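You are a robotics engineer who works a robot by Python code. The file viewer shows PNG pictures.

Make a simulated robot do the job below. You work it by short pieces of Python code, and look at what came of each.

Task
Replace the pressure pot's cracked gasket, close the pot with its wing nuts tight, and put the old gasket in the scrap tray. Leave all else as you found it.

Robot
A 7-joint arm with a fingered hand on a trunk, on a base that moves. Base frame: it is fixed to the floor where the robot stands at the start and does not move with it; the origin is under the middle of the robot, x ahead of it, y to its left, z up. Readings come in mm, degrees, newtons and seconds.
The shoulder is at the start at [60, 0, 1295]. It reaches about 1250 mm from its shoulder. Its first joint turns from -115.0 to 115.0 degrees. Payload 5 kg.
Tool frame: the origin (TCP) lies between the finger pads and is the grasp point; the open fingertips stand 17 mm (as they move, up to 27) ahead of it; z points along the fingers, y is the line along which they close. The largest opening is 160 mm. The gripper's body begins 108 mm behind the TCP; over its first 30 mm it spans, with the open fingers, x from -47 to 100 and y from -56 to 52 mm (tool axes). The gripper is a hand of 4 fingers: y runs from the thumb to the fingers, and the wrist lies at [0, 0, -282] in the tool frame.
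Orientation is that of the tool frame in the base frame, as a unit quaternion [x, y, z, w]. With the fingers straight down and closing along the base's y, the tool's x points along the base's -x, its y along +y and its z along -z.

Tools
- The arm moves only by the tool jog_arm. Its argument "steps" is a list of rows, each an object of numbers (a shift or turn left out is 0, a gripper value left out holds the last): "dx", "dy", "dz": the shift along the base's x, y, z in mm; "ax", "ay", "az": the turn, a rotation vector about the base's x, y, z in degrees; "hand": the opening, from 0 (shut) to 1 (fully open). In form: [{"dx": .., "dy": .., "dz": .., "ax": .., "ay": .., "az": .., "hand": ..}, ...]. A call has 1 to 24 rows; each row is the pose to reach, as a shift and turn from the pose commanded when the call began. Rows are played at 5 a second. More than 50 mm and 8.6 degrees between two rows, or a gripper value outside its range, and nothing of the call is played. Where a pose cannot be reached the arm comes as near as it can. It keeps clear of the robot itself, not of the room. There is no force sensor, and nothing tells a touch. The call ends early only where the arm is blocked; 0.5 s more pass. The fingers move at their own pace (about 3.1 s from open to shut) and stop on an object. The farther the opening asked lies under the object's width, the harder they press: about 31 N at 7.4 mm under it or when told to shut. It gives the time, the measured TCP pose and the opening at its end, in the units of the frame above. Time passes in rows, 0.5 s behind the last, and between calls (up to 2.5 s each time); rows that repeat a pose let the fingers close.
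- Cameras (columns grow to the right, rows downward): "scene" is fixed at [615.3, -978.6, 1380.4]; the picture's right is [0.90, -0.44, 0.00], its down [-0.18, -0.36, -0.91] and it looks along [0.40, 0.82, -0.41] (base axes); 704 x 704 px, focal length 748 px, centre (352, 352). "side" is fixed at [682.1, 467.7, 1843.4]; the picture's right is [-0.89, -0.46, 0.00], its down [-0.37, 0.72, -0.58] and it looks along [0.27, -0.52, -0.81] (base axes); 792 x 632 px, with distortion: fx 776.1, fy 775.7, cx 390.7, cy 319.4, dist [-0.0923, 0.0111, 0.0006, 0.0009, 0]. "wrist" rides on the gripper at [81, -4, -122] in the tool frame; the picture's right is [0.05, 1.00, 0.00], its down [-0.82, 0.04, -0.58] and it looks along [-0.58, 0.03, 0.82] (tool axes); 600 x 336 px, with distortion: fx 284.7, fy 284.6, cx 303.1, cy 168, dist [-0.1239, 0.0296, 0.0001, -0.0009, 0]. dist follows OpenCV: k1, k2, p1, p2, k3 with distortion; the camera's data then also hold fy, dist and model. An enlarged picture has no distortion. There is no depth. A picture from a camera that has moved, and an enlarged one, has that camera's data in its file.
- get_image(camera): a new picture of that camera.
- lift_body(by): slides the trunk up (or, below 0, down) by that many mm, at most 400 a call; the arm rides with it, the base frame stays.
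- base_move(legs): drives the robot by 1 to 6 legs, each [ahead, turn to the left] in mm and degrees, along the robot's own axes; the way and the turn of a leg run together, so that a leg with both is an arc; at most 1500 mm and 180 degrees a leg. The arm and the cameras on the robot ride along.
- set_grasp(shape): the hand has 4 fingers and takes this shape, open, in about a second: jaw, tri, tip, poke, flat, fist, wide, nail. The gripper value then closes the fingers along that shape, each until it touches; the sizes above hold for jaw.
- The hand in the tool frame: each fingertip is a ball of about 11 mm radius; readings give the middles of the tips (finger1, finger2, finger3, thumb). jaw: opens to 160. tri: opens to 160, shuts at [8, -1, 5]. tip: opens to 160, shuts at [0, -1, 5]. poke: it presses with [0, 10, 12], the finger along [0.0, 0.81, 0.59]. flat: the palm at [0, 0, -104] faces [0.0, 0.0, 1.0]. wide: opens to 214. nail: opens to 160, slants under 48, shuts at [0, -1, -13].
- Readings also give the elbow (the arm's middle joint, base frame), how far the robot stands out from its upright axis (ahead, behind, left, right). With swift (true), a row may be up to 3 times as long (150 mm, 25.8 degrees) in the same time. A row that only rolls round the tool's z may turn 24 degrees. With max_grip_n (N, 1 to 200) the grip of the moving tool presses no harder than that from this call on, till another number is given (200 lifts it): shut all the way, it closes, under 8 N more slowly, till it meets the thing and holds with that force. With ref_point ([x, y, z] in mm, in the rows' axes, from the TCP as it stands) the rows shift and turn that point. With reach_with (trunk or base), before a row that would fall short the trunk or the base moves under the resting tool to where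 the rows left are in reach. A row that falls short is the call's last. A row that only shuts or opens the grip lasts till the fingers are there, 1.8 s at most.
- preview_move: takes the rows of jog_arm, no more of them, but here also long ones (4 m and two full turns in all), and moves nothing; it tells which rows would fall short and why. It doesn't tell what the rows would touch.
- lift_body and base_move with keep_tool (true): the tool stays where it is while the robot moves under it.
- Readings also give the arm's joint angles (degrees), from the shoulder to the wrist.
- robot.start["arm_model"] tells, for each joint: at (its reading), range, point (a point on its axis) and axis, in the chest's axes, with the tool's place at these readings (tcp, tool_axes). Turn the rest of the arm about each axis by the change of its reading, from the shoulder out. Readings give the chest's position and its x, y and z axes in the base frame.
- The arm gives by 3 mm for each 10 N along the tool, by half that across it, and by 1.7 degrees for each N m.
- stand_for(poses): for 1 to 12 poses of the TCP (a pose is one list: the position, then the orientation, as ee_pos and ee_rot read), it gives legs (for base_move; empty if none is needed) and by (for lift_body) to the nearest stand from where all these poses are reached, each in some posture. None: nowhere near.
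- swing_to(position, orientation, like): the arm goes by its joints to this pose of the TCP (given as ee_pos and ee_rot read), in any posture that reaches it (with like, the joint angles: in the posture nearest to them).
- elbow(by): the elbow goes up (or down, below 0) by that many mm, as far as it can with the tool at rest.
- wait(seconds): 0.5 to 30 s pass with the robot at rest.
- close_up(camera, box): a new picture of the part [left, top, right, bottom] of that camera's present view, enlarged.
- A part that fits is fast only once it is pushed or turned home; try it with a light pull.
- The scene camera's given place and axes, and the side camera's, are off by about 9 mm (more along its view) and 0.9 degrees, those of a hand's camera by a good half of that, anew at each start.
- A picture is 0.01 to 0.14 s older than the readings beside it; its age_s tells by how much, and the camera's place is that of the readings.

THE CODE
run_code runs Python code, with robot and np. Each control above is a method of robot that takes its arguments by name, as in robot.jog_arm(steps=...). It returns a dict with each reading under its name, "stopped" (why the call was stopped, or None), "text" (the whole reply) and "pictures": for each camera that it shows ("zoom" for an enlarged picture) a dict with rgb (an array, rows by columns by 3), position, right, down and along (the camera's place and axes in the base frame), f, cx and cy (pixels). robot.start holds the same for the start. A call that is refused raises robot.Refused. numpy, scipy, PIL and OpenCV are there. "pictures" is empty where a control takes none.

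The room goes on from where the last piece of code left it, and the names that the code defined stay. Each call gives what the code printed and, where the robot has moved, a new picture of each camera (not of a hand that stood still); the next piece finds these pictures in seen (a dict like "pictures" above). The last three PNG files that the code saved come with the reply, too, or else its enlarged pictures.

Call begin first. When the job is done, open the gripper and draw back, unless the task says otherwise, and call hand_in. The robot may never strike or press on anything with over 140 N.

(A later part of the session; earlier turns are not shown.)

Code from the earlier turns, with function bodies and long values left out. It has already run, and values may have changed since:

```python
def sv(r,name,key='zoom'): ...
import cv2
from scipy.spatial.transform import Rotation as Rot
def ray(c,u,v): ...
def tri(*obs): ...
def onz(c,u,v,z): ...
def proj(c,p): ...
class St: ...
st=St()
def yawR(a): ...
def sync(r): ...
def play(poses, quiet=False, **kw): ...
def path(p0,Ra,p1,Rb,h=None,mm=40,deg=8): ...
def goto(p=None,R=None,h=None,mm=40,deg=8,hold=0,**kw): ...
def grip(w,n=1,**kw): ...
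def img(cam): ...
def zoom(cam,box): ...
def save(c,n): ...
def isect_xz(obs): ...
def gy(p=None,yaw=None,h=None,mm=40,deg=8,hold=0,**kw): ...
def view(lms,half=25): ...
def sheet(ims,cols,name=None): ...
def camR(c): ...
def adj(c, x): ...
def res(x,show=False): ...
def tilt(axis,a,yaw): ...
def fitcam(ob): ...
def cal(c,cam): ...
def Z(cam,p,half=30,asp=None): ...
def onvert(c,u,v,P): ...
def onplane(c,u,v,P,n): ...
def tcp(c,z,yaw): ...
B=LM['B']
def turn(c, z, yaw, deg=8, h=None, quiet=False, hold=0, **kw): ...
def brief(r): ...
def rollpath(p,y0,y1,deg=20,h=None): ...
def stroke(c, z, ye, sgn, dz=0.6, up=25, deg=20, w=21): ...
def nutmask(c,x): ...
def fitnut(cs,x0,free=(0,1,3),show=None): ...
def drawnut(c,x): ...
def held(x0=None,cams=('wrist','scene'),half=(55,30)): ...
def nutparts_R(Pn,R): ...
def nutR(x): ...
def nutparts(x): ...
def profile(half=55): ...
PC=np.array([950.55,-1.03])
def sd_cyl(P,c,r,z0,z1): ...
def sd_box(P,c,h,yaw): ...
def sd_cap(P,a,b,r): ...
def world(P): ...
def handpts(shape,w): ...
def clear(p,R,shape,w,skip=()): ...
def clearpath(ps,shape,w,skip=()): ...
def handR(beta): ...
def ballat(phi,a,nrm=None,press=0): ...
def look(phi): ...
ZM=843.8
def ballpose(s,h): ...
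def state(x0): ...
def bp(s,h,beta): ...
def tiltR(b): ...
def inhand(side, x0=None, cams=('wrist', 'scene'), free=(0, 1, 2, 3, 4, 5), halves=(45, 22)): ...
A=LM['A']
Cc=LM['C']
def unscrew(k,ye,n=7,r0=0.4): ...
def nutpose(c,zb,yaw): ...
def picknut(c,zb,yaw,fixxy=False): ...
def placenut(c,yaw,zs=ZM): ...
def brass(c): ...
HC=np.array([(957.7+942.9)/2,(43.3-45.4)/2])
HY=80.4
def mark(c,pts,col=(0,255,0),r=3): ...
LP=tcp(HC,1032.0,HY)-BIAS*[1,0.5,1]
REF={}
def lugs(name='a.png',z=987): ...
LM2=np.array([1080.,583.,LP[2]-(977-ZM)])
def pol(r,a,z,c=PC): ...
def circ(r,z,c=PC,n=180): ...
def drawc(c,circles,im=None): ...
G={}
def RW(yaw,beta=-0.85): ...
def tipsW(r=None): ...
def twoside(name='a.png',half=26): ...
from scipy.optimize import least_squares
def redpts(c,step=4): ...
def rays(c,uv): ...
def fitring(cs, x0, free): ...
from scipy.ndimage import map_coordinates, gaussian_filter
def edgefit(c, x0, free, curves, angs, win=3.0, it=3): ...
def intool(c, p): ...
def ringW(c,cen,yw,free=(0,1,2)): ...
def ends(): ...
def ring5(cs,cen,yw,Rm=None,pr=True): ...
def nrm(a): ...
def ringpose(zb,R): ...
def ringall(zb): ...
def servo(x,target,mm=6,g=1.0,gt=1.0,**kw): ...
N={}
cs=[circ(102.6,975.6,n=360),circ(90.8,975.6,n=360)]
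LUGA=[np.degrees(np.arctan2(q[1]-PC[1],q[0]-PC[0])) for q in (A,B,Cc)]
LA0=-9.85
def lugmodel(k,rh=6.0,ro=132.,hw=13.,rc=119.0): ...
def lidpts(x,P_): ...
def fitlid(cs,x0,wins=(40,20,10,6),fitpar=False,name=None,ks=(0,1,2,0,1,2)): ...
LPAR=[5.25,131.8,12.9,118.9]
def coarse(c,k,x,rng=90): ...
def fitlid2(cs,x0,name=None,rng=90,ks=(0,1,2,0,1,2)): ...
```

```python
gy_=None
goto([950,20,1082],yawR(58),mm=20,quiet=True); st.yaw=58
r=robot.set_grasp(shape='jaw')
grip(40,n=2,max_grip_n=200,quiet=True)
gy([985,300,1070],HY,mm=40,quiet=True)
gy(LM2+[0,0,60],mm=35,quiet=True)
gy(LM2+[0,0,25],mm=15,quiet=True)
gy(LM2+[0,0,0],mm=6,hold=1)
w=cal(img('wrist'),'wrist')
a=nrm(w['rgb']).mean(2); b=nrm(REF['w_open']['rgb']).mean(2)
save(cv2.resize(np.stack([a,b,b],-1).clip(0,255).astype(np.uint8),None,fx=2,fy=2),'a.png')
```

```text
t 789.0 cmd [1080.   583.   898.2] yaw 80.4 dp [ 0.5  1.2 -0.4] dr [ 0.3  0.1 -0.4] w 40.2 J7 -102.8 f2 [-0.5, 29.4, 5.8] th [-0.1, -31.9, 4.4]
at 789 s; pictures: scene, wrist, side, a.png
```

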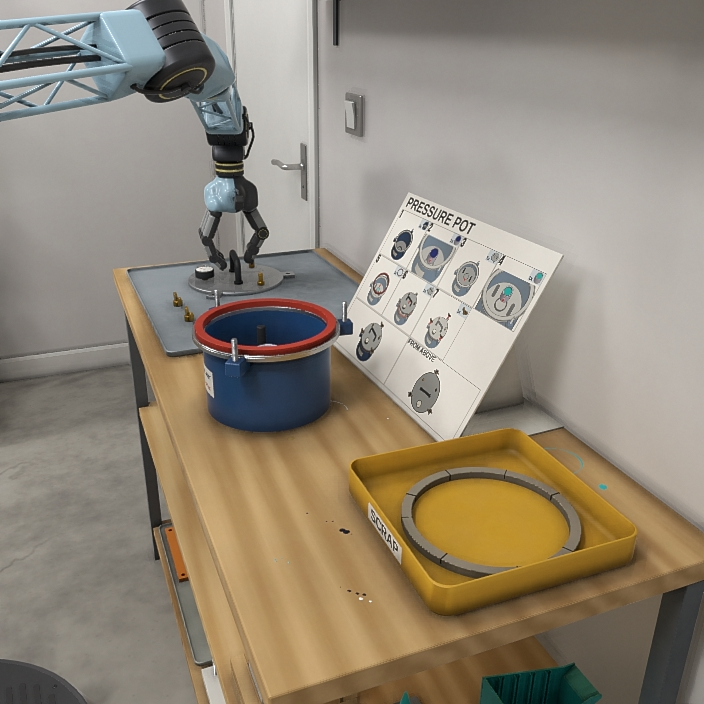

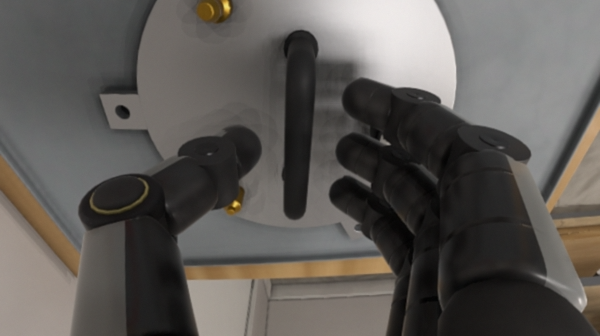

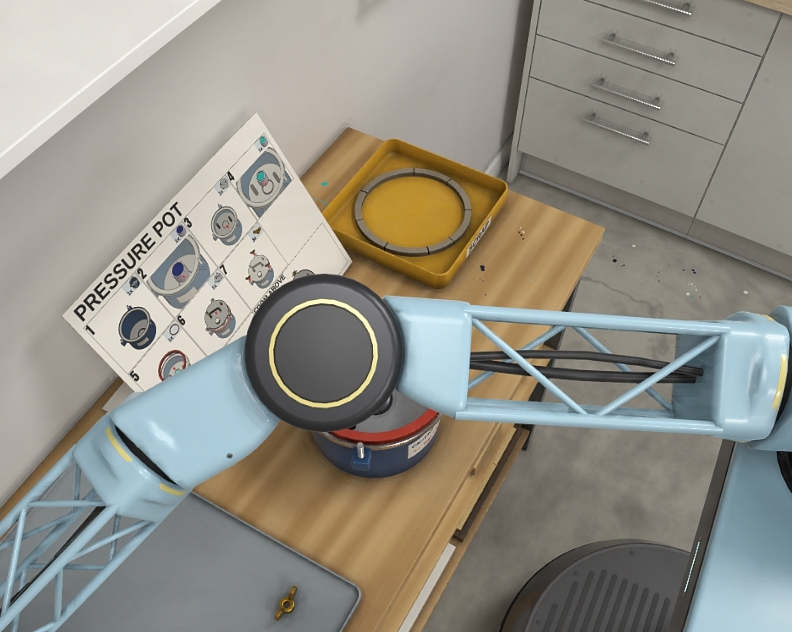

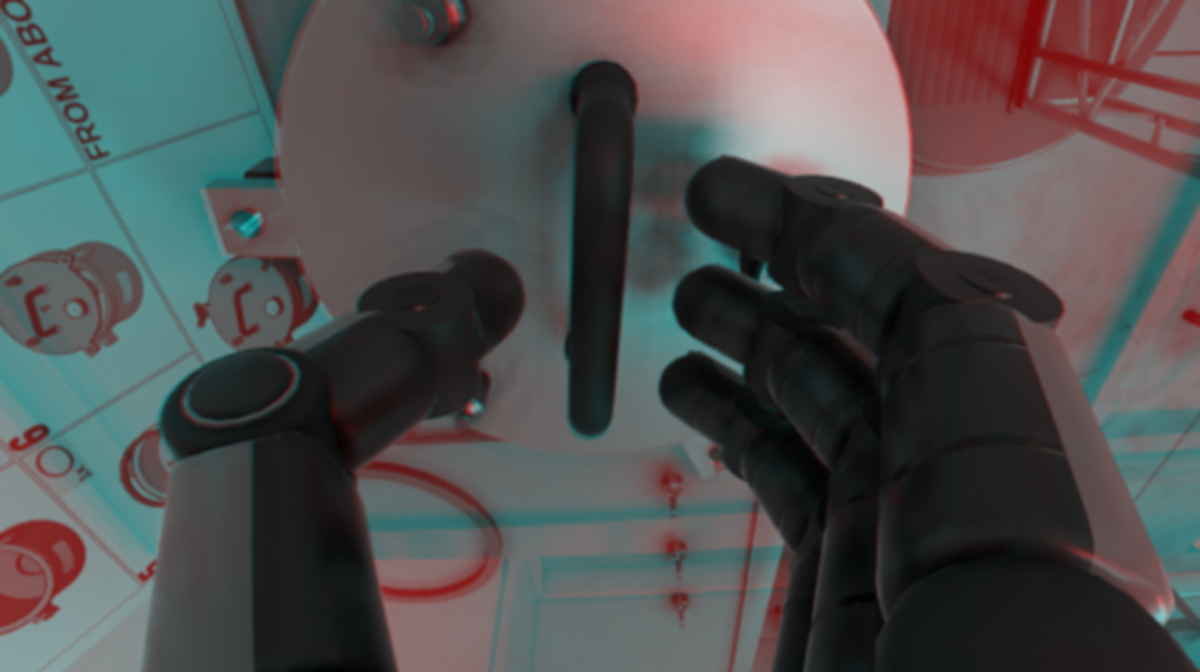

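```python
grip(20,n=2,quiet=True)
grip(0,n=4,max_grip_n=12,quiet=True)
grip(0,n=3,max_grip_n=200)
gy(LM2+[0,0,12],mm=3,quiet=True)
gy(LM2+[0,0,70],mm=12)
w=img('wrist')
gy([985,300,1082],mm=18,quiet=True)
gy([LP[0],LP[1]+25,1082],mm=18,quiet=True)
gy([LP[0],LP[1],1082],mm=9,quiet=True)
gy(LP+[0,0,36],mm=5,hold=1)
def lugs(name=None,z=987,zs=None):
    zs=[z]*3 if zs is None else zs
    cs=[Z('scene',[q[0],q[1],zz],22) for q,zz in zip((A,B,Cc),zs)]+[Z('side',[q[0],q[1],zz],28) for q,zz in zip((A,B,Cc),zs)]
    if name: sheet([cv2.resize(c['rgb'],(400,400)) for c in cs],3,name)
    return cs
cs=lugs(zs=[1012,1012,1020])
xl=fitlid2(cs,[PC[0]+3,PC[1],1020,0,-3,0],name='a.png',rng=120)
```

```text
t 793.5 cmd [1080.   583.   898.2] yaw 80.4 dp [-0.2  2.4 -3.3] dr [ 0.3  0.4 -0.2] w 1.7 J7 -102.9 f2 [0.0, 6.0, 4.0] th [-0.2, -8.3, 1.4] 
t 796.8 cmd [1080.   583.   968.2] yaw 80.4 dp [-0.7  0.9  0.1] dr [ 0.4  0.3 -0.4] w 0.2 J7 -103.0 f2 [0.0, 3.9, 4.3] th [0.5, -6.5, 1.3] 
t 807.0 cmd [ 949.4   -1.2 1067.4] yaw 80.4 dp [ 0.3  1.  -0.8] dr [ 0.   0.  -0.2] w 0.2 J7 -118.4 f2 [0.4, 5.5, 3.8] th [0.0, -6.3, 0.7] 
coarse res [6.0, -0.0, -1.0, -0.0, -0.0, -0.0, 3.0, -38.0, -0.0, 1.0, -17.0, 33.0] [np.float64(0.52), np.float64(0.71), np.float64(0.19), np.float64(0.26), np.float64(1.2), np.float64(0.21)]
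lid [ 957.46    0.83 1020.31   -4.45   -4.07    3.23]  med px 1.2 145 | holes-studs [[1.1, -0.8, 1008.6], [12.1, -2.5, 1022.3], [7.5, 8.9, 1030.0]]
at 807 s; pictures: scene, wrist, side, a.png
```

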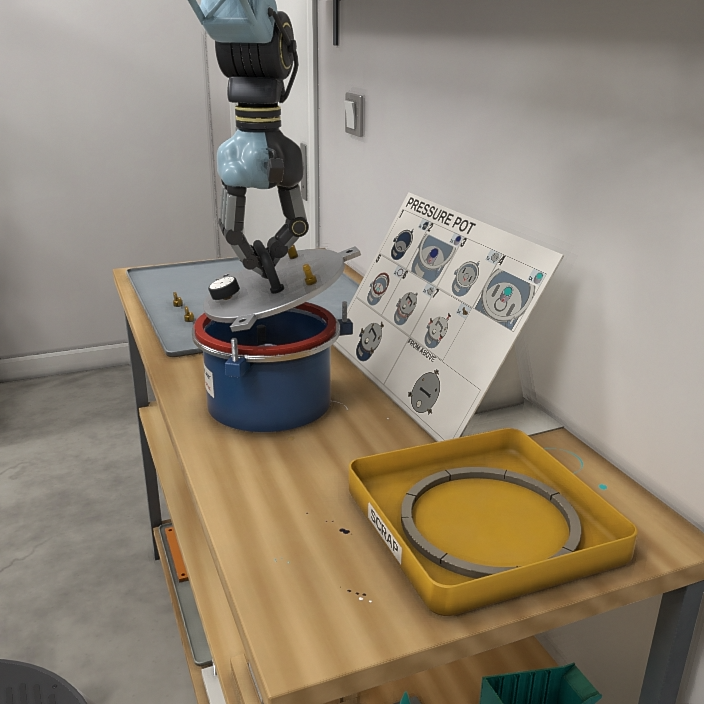

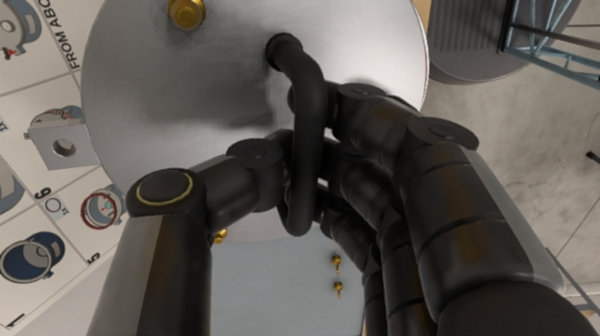

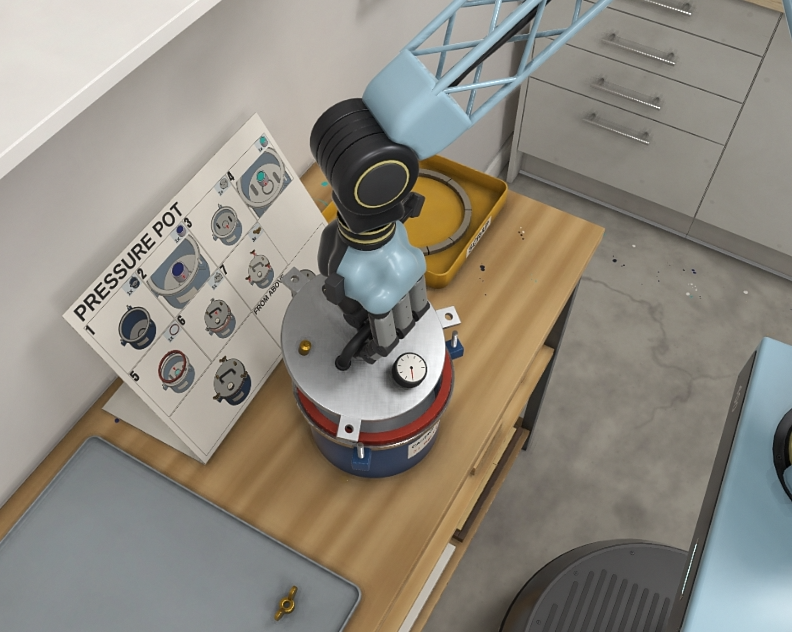

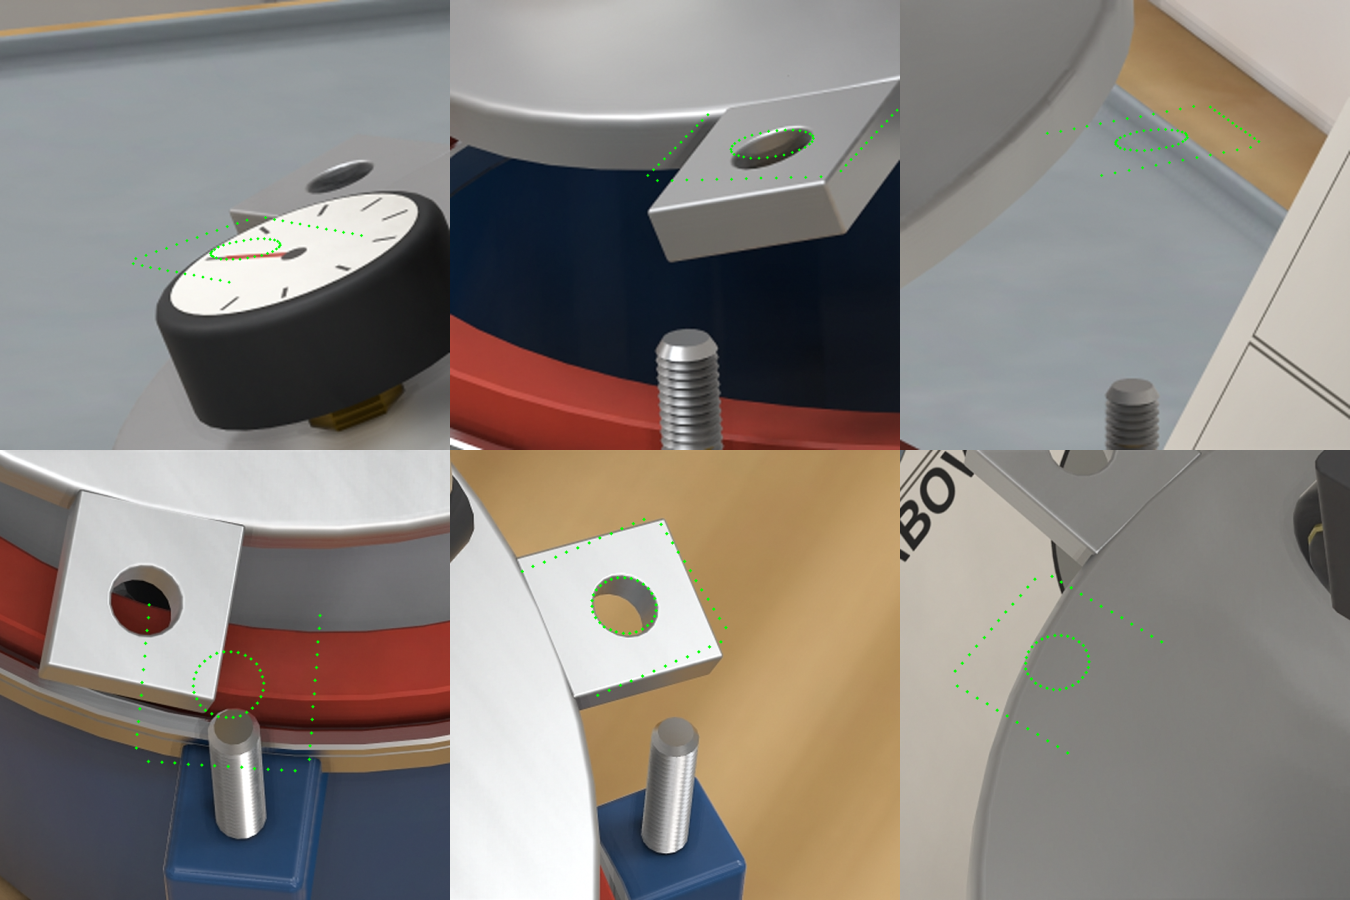

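```python
gy(LP+[0,0,48],mm=4,hold=1)
BD=np.array([np.cos(np.radians(HY)),np.sin(np.radians(HY)),0])
def lugsAt(x,name=None):
    hs=lidpts(x,np.array([pol(119,LA0+a,0,(0,0)) for a in (120,240,0)]))
    return [Z('scene',h,22) for h in hs]+[Z('side',h,28) for h in hs]
rv=-17*BD; x0=np.r_[st.p+[0,0,3]+Rot.from_rotvec(rv,degrees=True).apply([0,0,-47.5]),rv]; print(x0.round(1))
cs=lugsAt(x0); xl=fitlid2(cs,x0,name='a.png',rng=120)
s=Z('scene',[HC[0],HC[1],1050],90); save(s,'b.png')
```

```text
t 808.0 cmd [ 949.4   -1.2 1079.4] yaw 80.4 dp [0.3 0.6 0.2] dr [ 0.   0.  -0.2] w 0.2 J7 -119.4 f2 [0.4, 5.5, 3.8] th [0.0, -6.3, 0.7] 
[ 963.1   -3.6 1037.    -2.8  -16.8   -0. ]
coarse res [3.0, -0.0, 0.0, -1.0, -2.0, 0.0, 1.0, -1.0, -14.0, 23.0, 1.0, 1.0] [np.float64(0.98), np.float64(0.8), np.float64(1.54), np.float64(1.98), np.float64(1.83), np.float64(1.67)]
lid [ 962.36   -5.41 1048.07   -2.46  -18.89   -0.68]  med px 1.0 297 | holes-studs [[16.1, -4.0, 1030.3], [14.2, -4.2, 1027.1], [5.1, -4.9, 1086.8]]
at 808 s; pictures: scene, wrist, side, a.png, b.png
```

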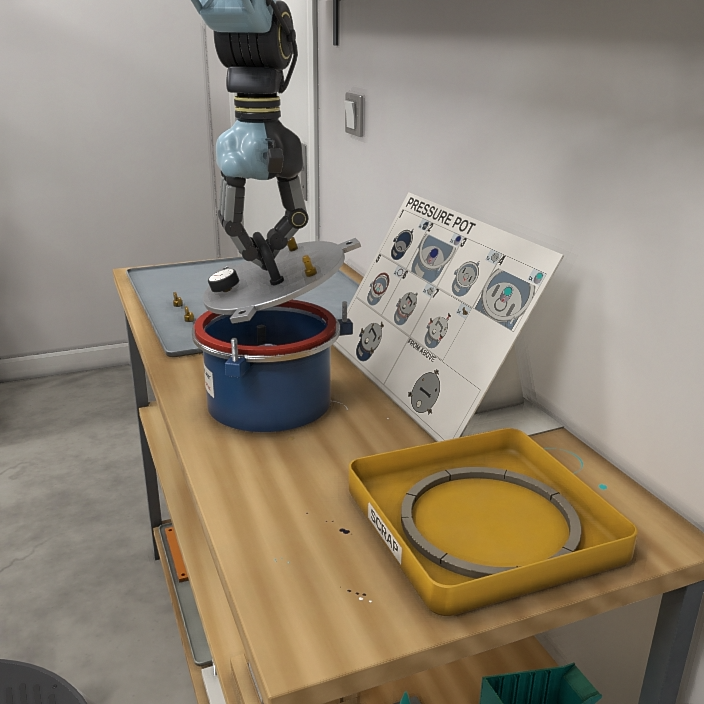

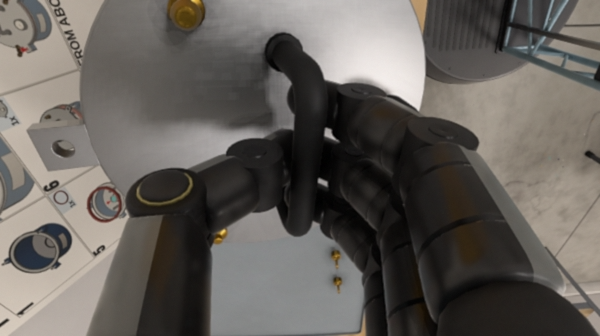

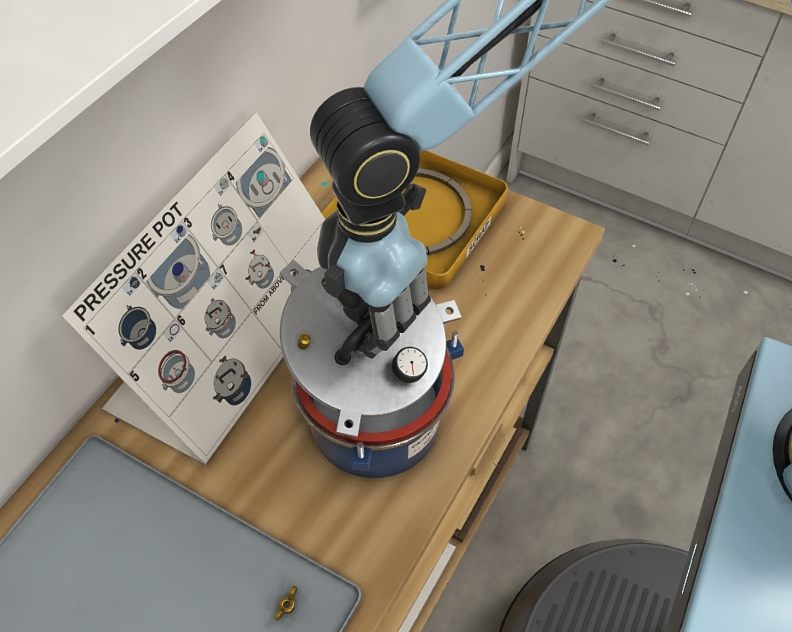

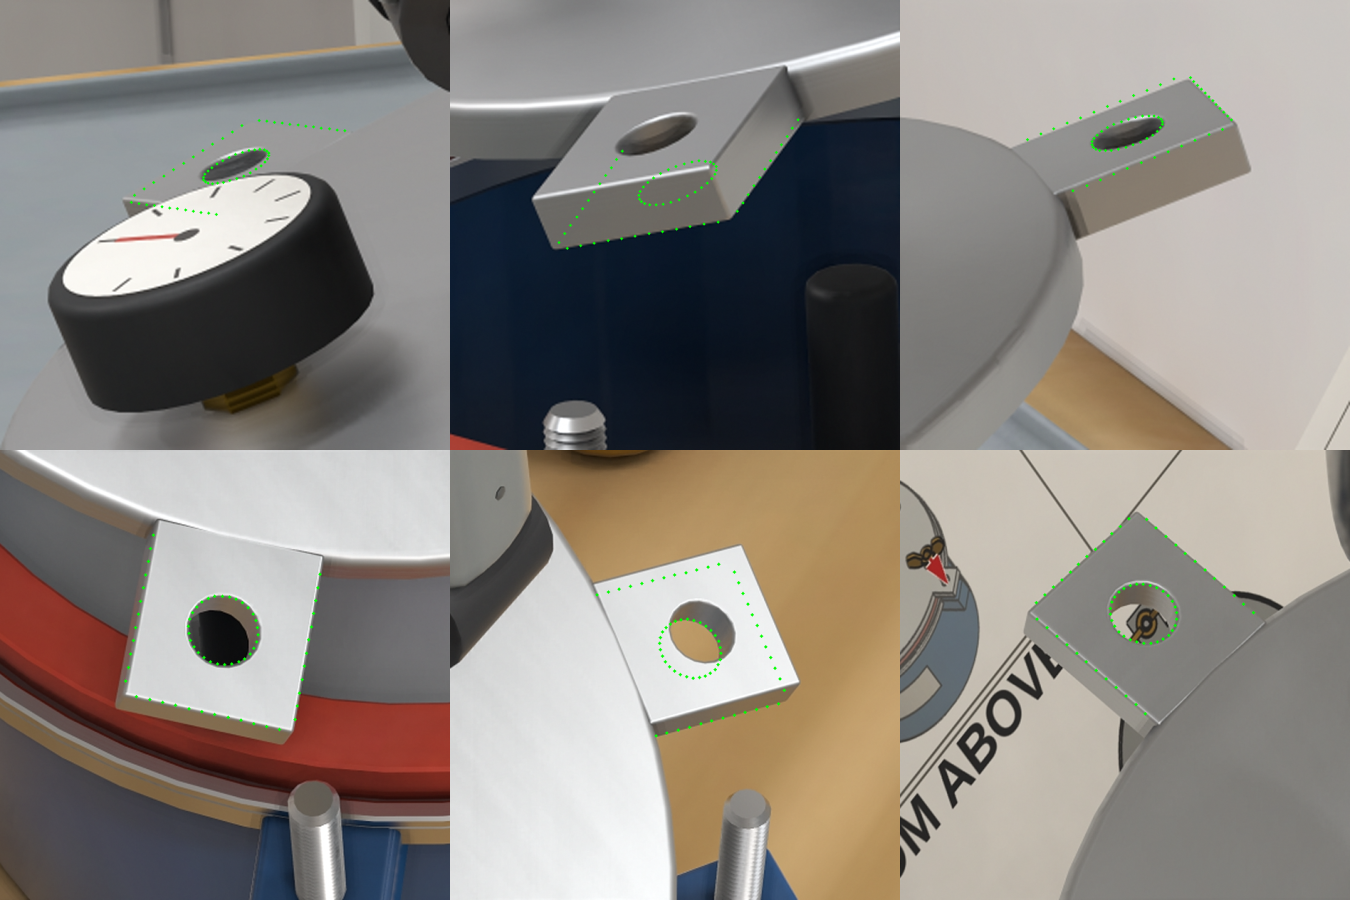

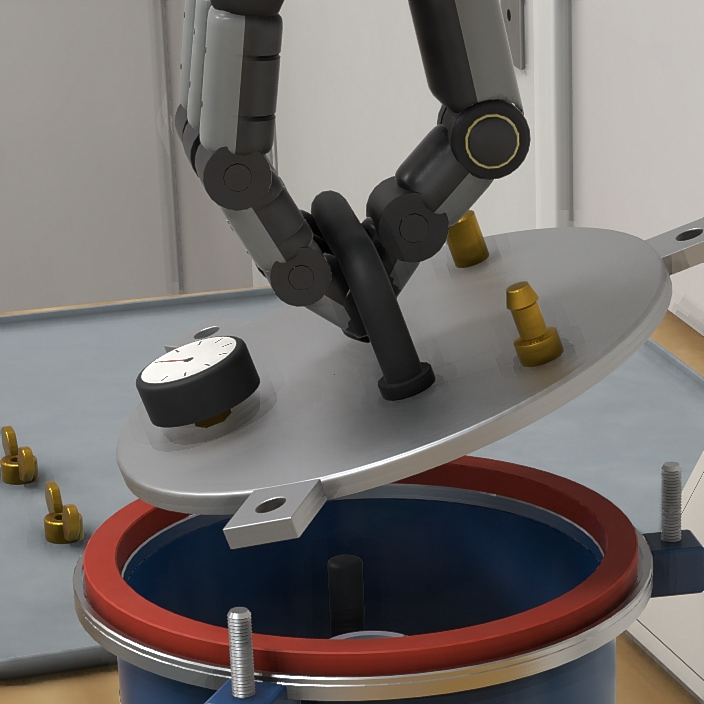

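```python
rel=np.array([13.0,-4.2,-30.5])
gy(LP+[0,0,56],mm=5,quiet=True)
gy([LP[0],LP[1]+25,LP[2]+56],mm=10,quiet=True)
gy([985,300,1080],mm=20,quiet=True)
gy(np.array([1080,583,ZM+7+65])-rel,mm=18,hold=1)
s1=Z('scene',[1080,583,915],75)
xl=np.r_[st.p+rel,-19*BD]
Rc=Rot.from_rotvec(-xl[3:6],degrees=True)
goto(np.array([1080,583,ZM+7+30])+Rc.apply(-rel),Rc*st.R,mm=5,deg=3,hold=1)
s2=Z('scene',[1080,583,890],75)
sheet([s1['rgb'],s2['rgb']],2,'b.png')
```

```text
t 818.8 cmd [1067.   587.2  946.3] yaw 80.4 dp [0.6 1.  0.8] dr [ 0.   0.2 -0.1] w 0.2 J7 -101.2 f2 [0.4, 8.6, 5.9] th [0.3, -5.9, 1.4] 
t 821.0 cmd [1077.5  585.4  914. ] yaw 80.4 dp [-0.2  0.3  0.2] dr [ 0.  -0.  -0.1] w 0.2 J7 -119.5 f2 [0.2, 8.7, 7.1] th [0.3, -4.9, 0.9]
at 821 s; pictures: scene, wrist, side, b.png
```

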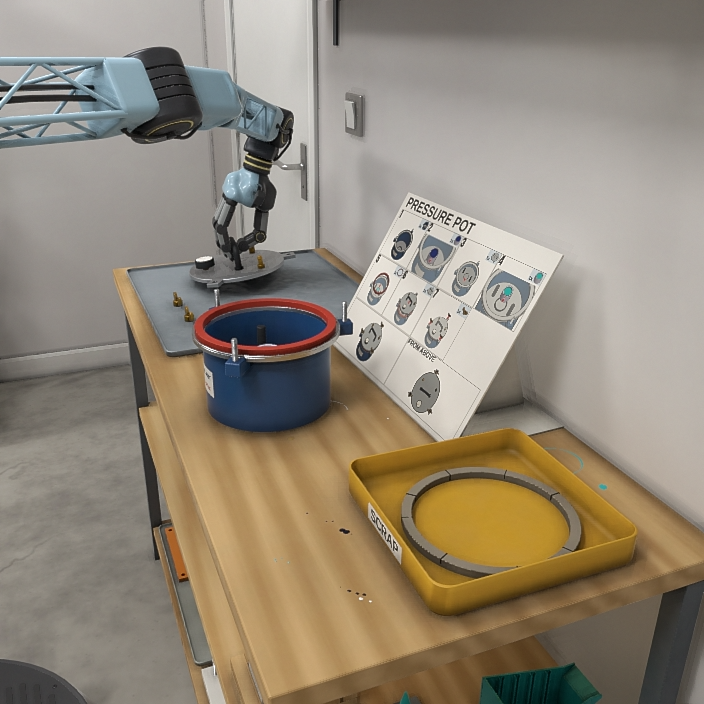

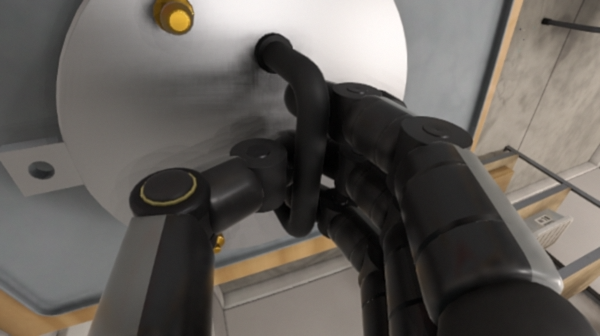

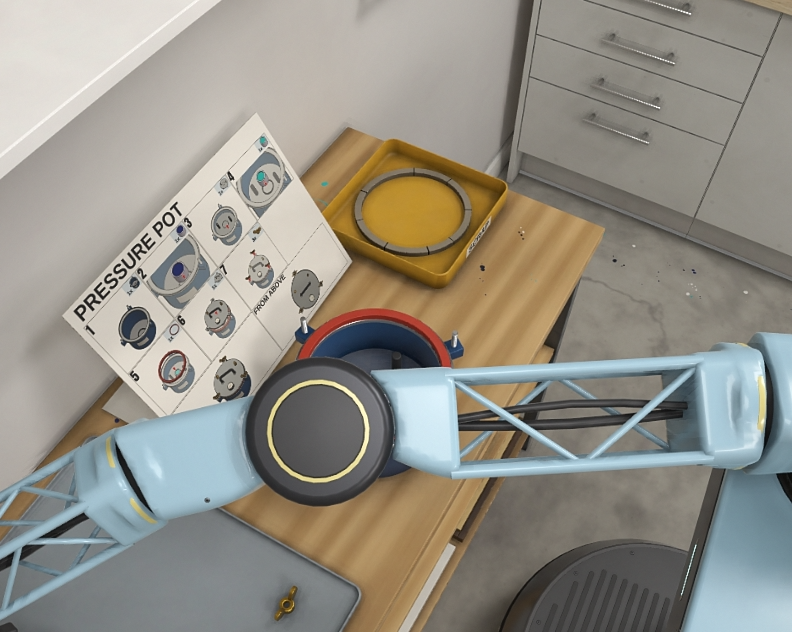

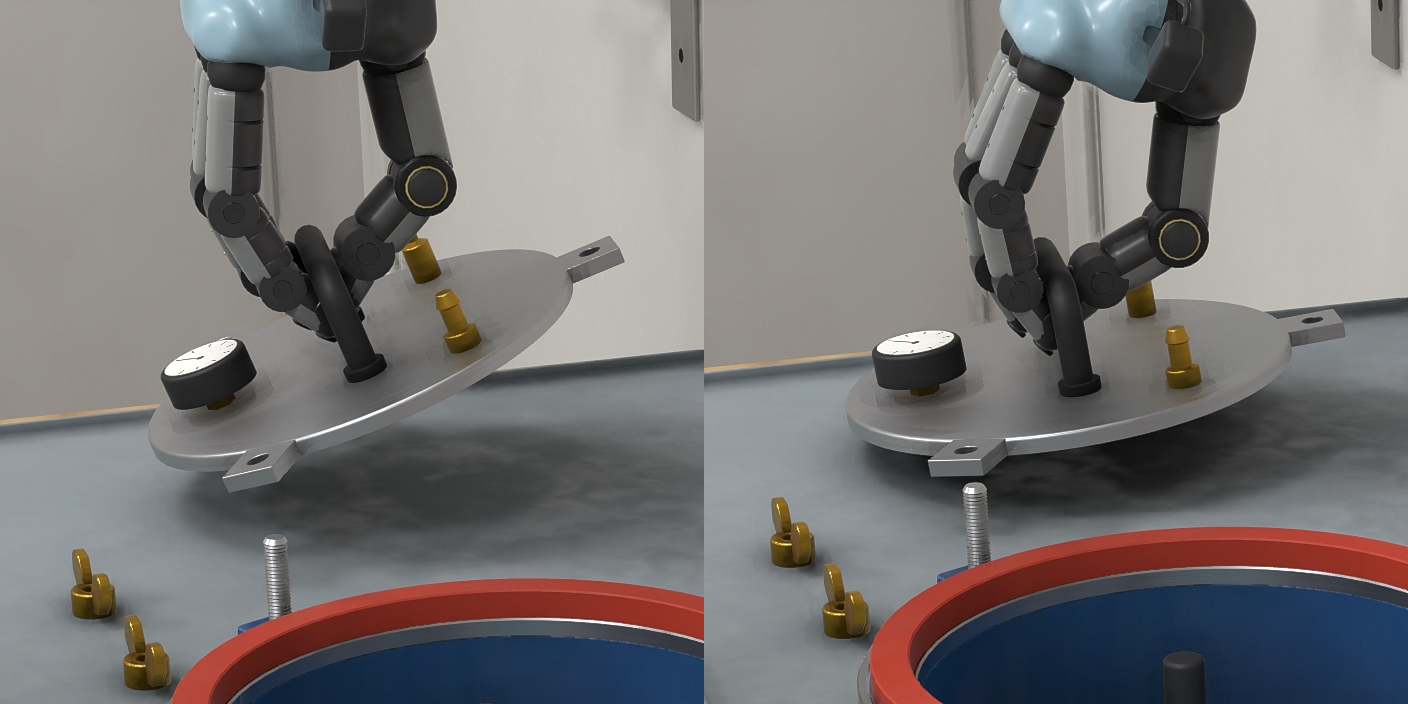

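```python
goto(st.p+[0,0,-14],mm=4,quiet=True)
s1=Z('scene',[1080,583,875],70)
goto(st.p+[3,0,-8],mm=1.5,hold=1)
s2=Z('scene',[1080,583,875],70)
sheet([s1['rgb'],s2['rgb']],2,'b.png')
```

```text
t 824.0 cmd [1080.5  585.4  892. ] yaw 80.4 dp [-0.3  1.7  0.6] dr [ 0.1  0.4 -0.2] w 0.2 J7 -121.3 f2 [0.2, 8.7, 7.1] th [0.1, -3.9, 0.4]
at 824 s; pictures: scene, wrist, side, b.png
```

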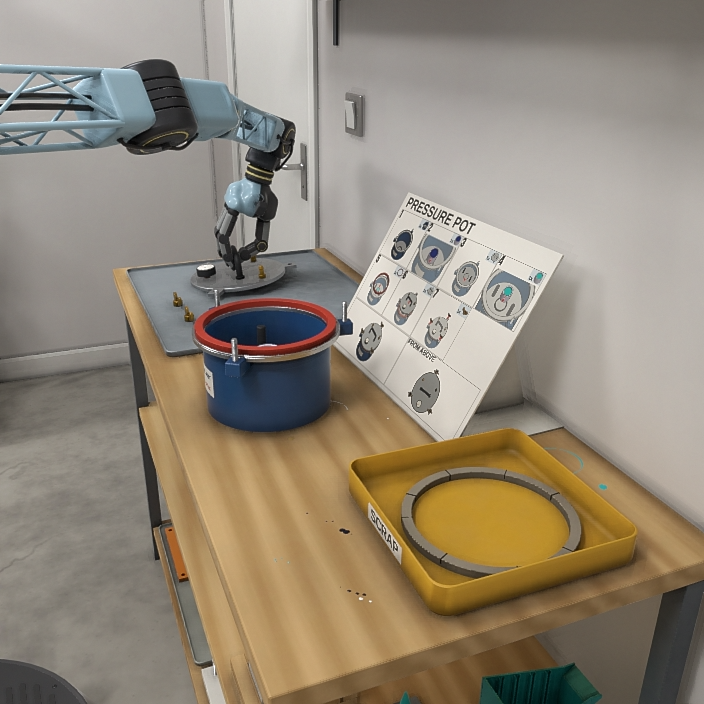

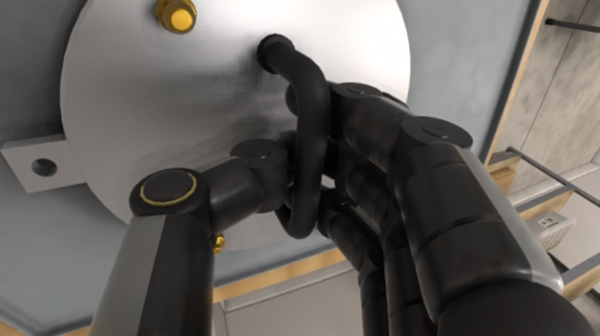

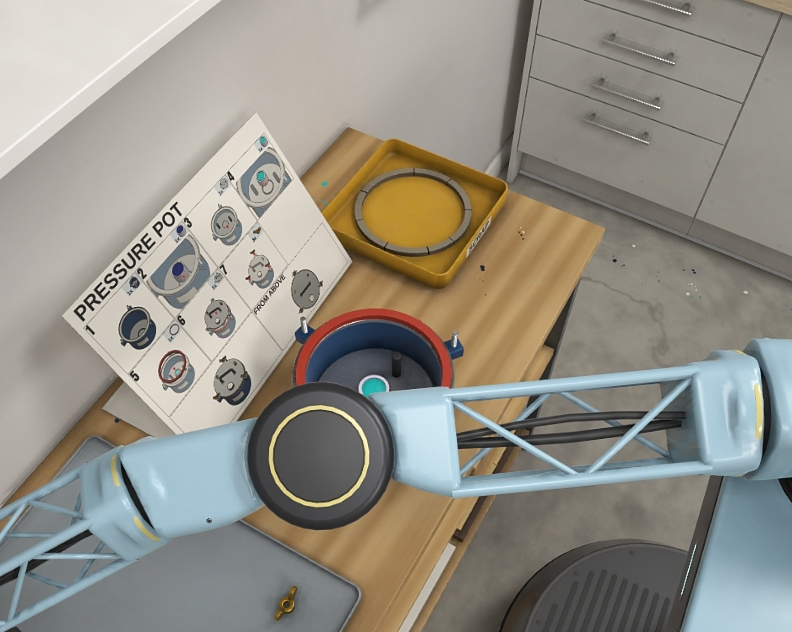

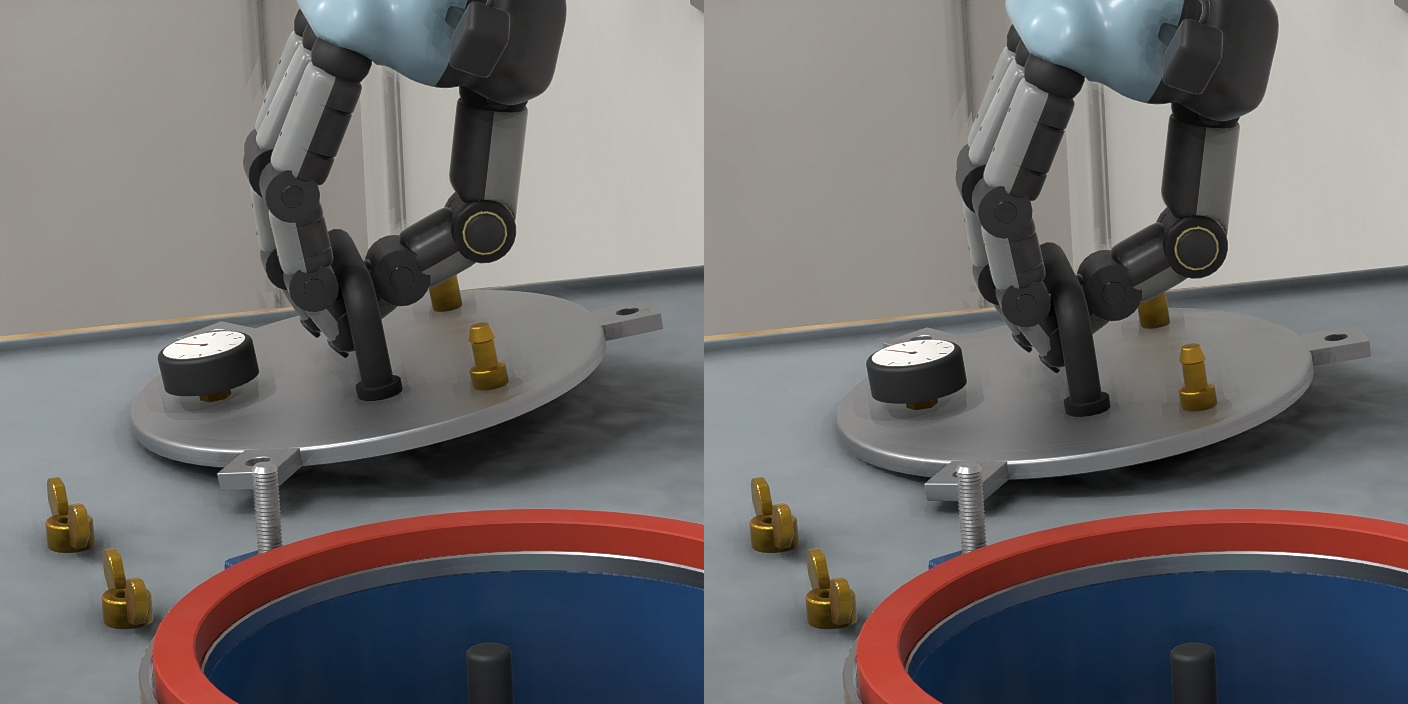

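```python
E=np.array([983.,600.,ZM]); Rc=Rot.from_rotvec(3.5*BD,degrees=True)
goto(E+Rc.apply(st.p-E)+[1.5,0,-3],Rc*st.R,mm=1.5,deg=1,hold=1)
s2=Z('scene',[1080,583,875],70); save(s2,'b.png')
```

```text
t 826.2 cmd [1084.7  585.   882.9] yaw 80.4 dp [-1.6  0.3  0.8] dr [0.  0.2 0. ] w 0.2 J7 -131.3 f2 [-0.2, 9.7, 7.7] th [0.1, -3.9, 0.4]
at 826 s; pictures: scene, wrist, side, b.png
```

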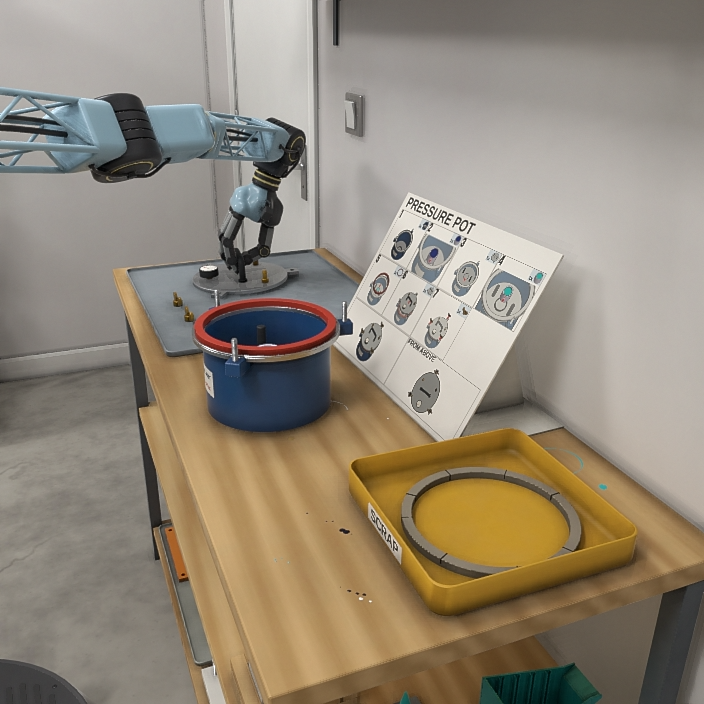

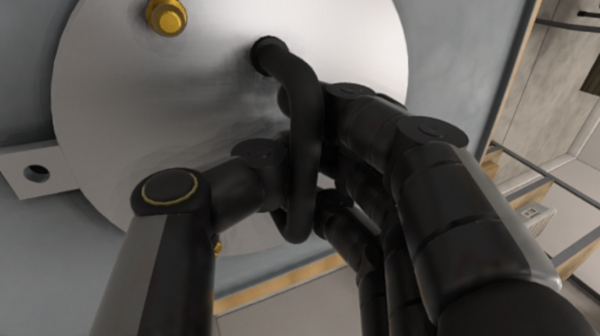

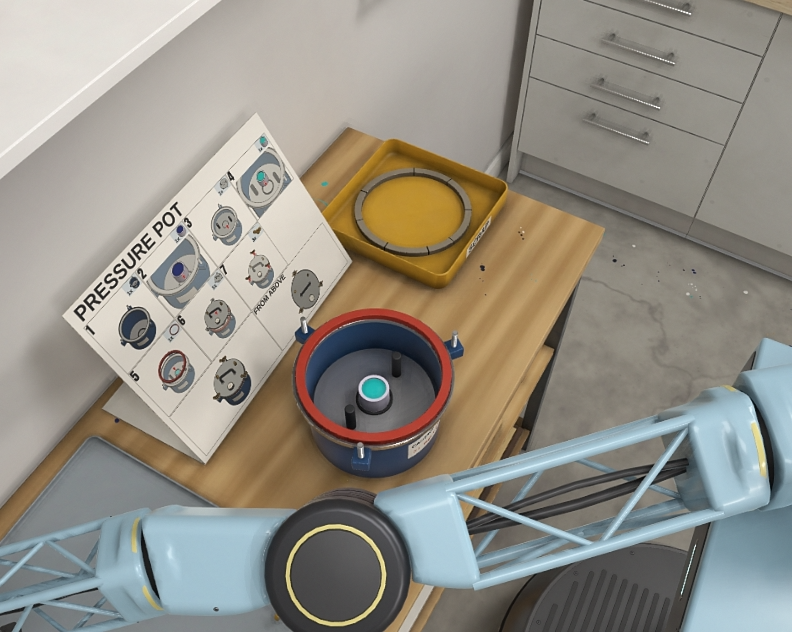

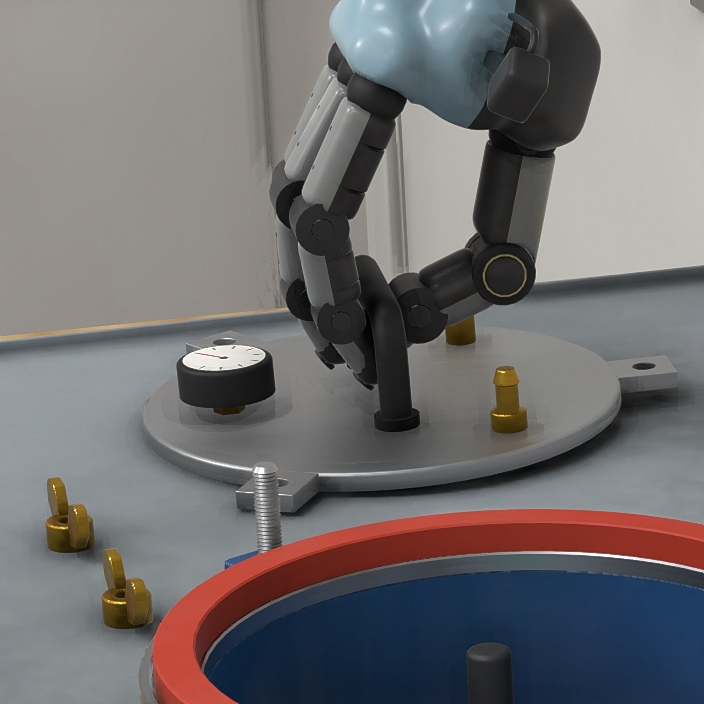

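```python
goto(st.p+[0,0,-2],mm=1,quiet=True)
grip(12,n=3)
s1=Z('scene',[1085,583,875],70)
goto(st.p+[1,0,6],h=26/160.,mm=2,hold=2)
goto(st.p+[2,0,8],h=40/160.,mm=3,hold=2)
s2=Z('scene',[1085,583,875],70)
goto(st.p+[6,0,32],mm=8,quiet=True)
goto([1088,583,LM2[2]+40],yawR(HY),mm=8,deg=4,hold=1); st.yaw=HY
print(st.r['elbow'])
w=cal(img('wrist'),'wrist')
sheet([s1['rgb'],s2['rgb']],2,'b.png')
```

```text
t 829.3 cmd [1084.7  585.   880.9] yaw 80.4 dp [-2.3 -1.   0.7] dr [ 0.1 -0.1  0.1] w 11.4 J7 -131.2 f2 [-0.5, 15.7, 6.2] th [0.0, -19.4, 3.8] 
t 830.8 cmd [1085.7  585.   886.9] yaw 80.4 dp [-0.1 -0.8  0.3] dr [ 0.1 -0.1  0.1] w 25.5 J7 -131.1 f2 [0.2, 24.4, 5.4] th [0.6, -25.3, 3.7] 
t 832.0 cmd [1087.7  585.   894.9] yaw 80.4 dp [-2.3 -0.7  2. ] dr [ 0.1 -0.1 -0. ] w 39.1 J7 -130.8 f2 [0.6, 31.0, 7.6] th [0.3, -32.9, 4.3] 
t 834.2 cmd [1088.   583.   938.2] yaw 80.4 dp [ -8.8  -1.  -30. ] dr [ 0.4  0.2 -0.4] w 38.8 J7 -105.6 f2 [0.6, 31.0, 7.6] th [0.3, -32.9, 4.3] 
[867.5, 213.3, 1369.5]
at 834 s; pictures: scene, wrist, side, b.png
```

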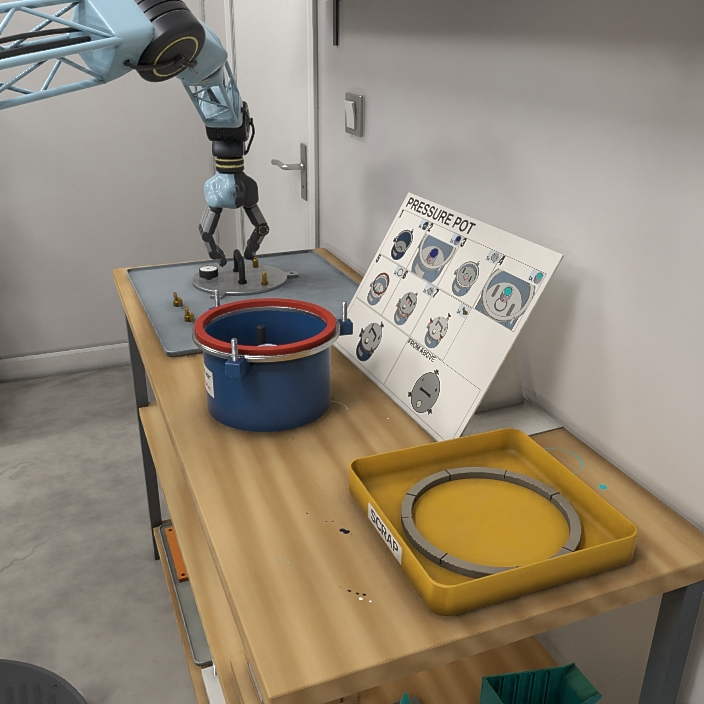

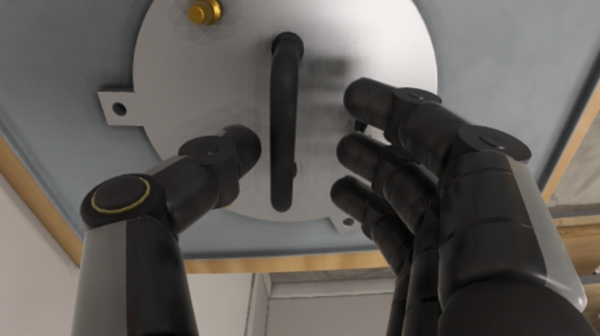

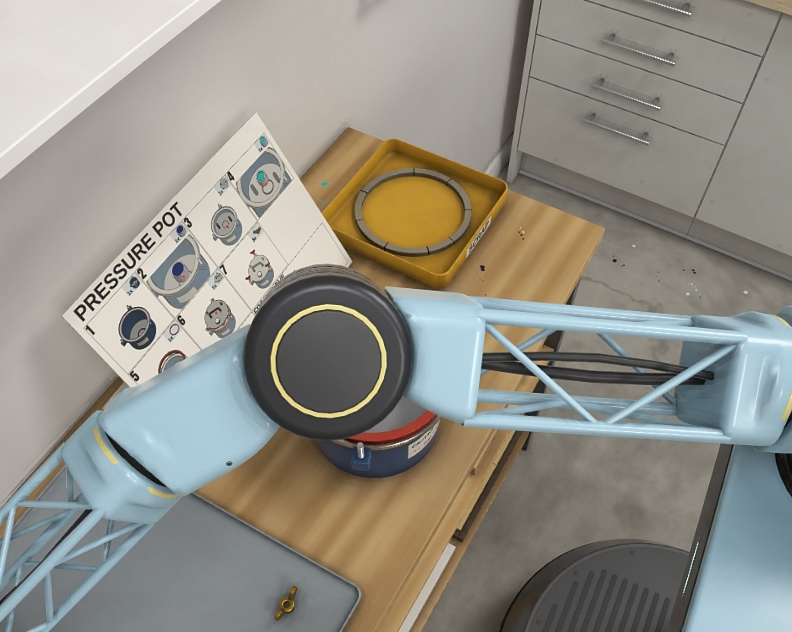

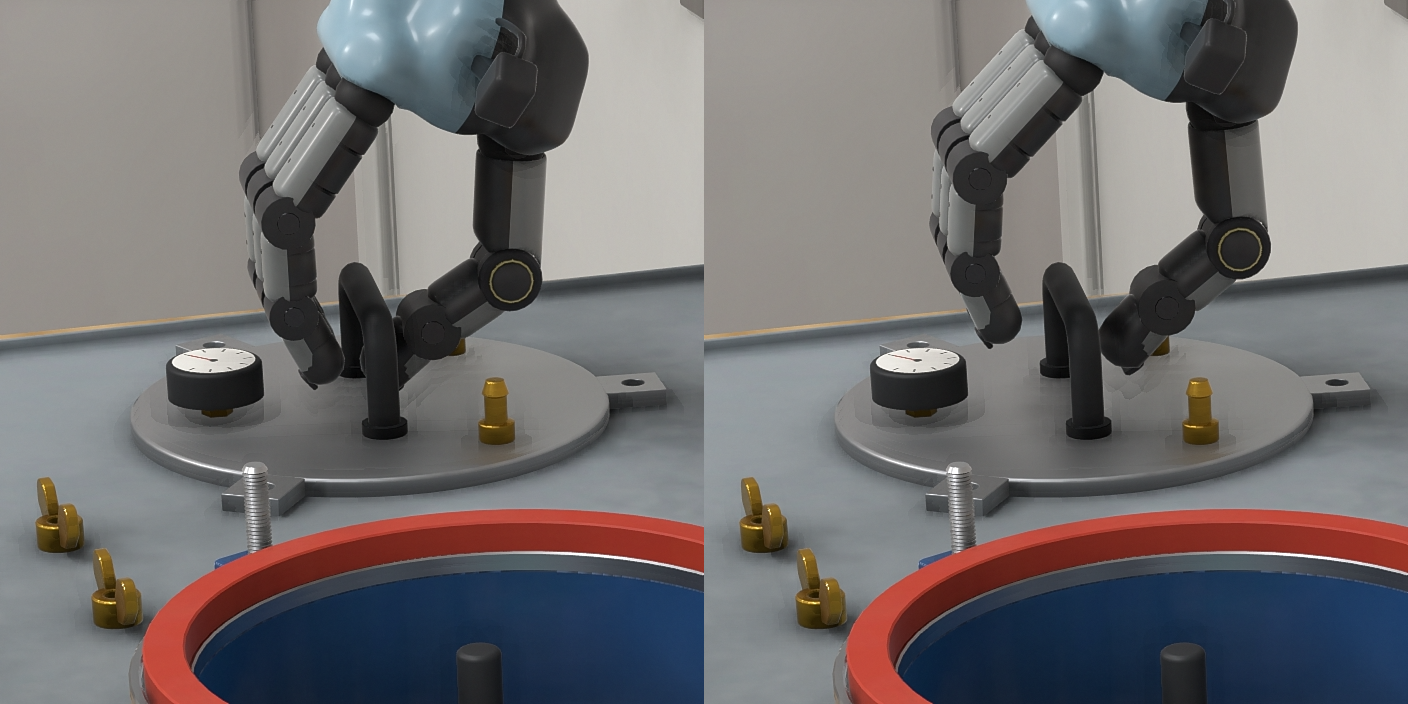

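```python
print(st.r['text'])
st.p=np.array(st.r['ee_pos'])-np.array([0,1.2,0.0]); st.R=yawR(HY)
_play0=play
def play(poses,quiet=False,**kw):
    r=_play0(poses,quiet=quiet,**kw)
    e=np.array(r['ee_pos'])-st.p
    if np.abs(e).max()>6 or 'short' in r['text']:
        print('OFF COURSE',e.round(1),r['text'][:400]); raise RuntimeError('off course')
    return r
w=cal(img('wrist'),'wrist')
wz=[Z('wrist',lidpts(np.array([1086,583,ZM+7,0,0,0.]),np.array([pol(119,LA0+a,0,(0,0))]))[0],30) for a in (120,0)]
sz=[Z('scene',lidpts(np.array([1086,583,ZM+7,0,0,0.]),np.array([pol(119,LA0+a,0,(0,0))]))[0],16) for a in (240,0)]
print(onz(w,119,108,ZM+7),onz(w,349,223,ZM+7),onz(w,288,47,ZM+7+4))
```

```text
time: 834.2
ee_pos: [1079.2, 582.0, 908.2]
ee_rot: [-0.643, 0.766, 0.004, 0.001]
gripper_width: 38.8
shape: jaw
fingertips: [[30.2, 30.7, 7.4], [0.6, 31.0, 7.6], [-30.0, 31.0, 7.0], [0.3, -32.9, 4.3]]
joint angles: [-21.4, 76.7, 46.7, 57.6, -51.8, 63.6, -105.6]
elbow: [867.5, 213.3, 1369.5]
joints allow a turn about the tool's z of: [320.0, -70.0]
trunk travel left (down, up): [-635.0, 355.0]
robot x, y, heading: [358.0, 2.9, 0.3]
stands out: [806.0, 310.0, 642.0, 350.0]
chest position: [361.4, 1.3, 1281.9]
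chest axes: [[1.0, 0.0018, 0.0], [-0.0018, 1.0, -0.0004], [0.0, 0.0004, 1.0]]
[1209.09  561.94  850.8 ] [1049.58  697.36  850.8 ] [1082.78  537.64  854.8 ]
at 834 s; pictures: 1403_zoom.png, 1405_zoom.png, 1407_zoom.png
```

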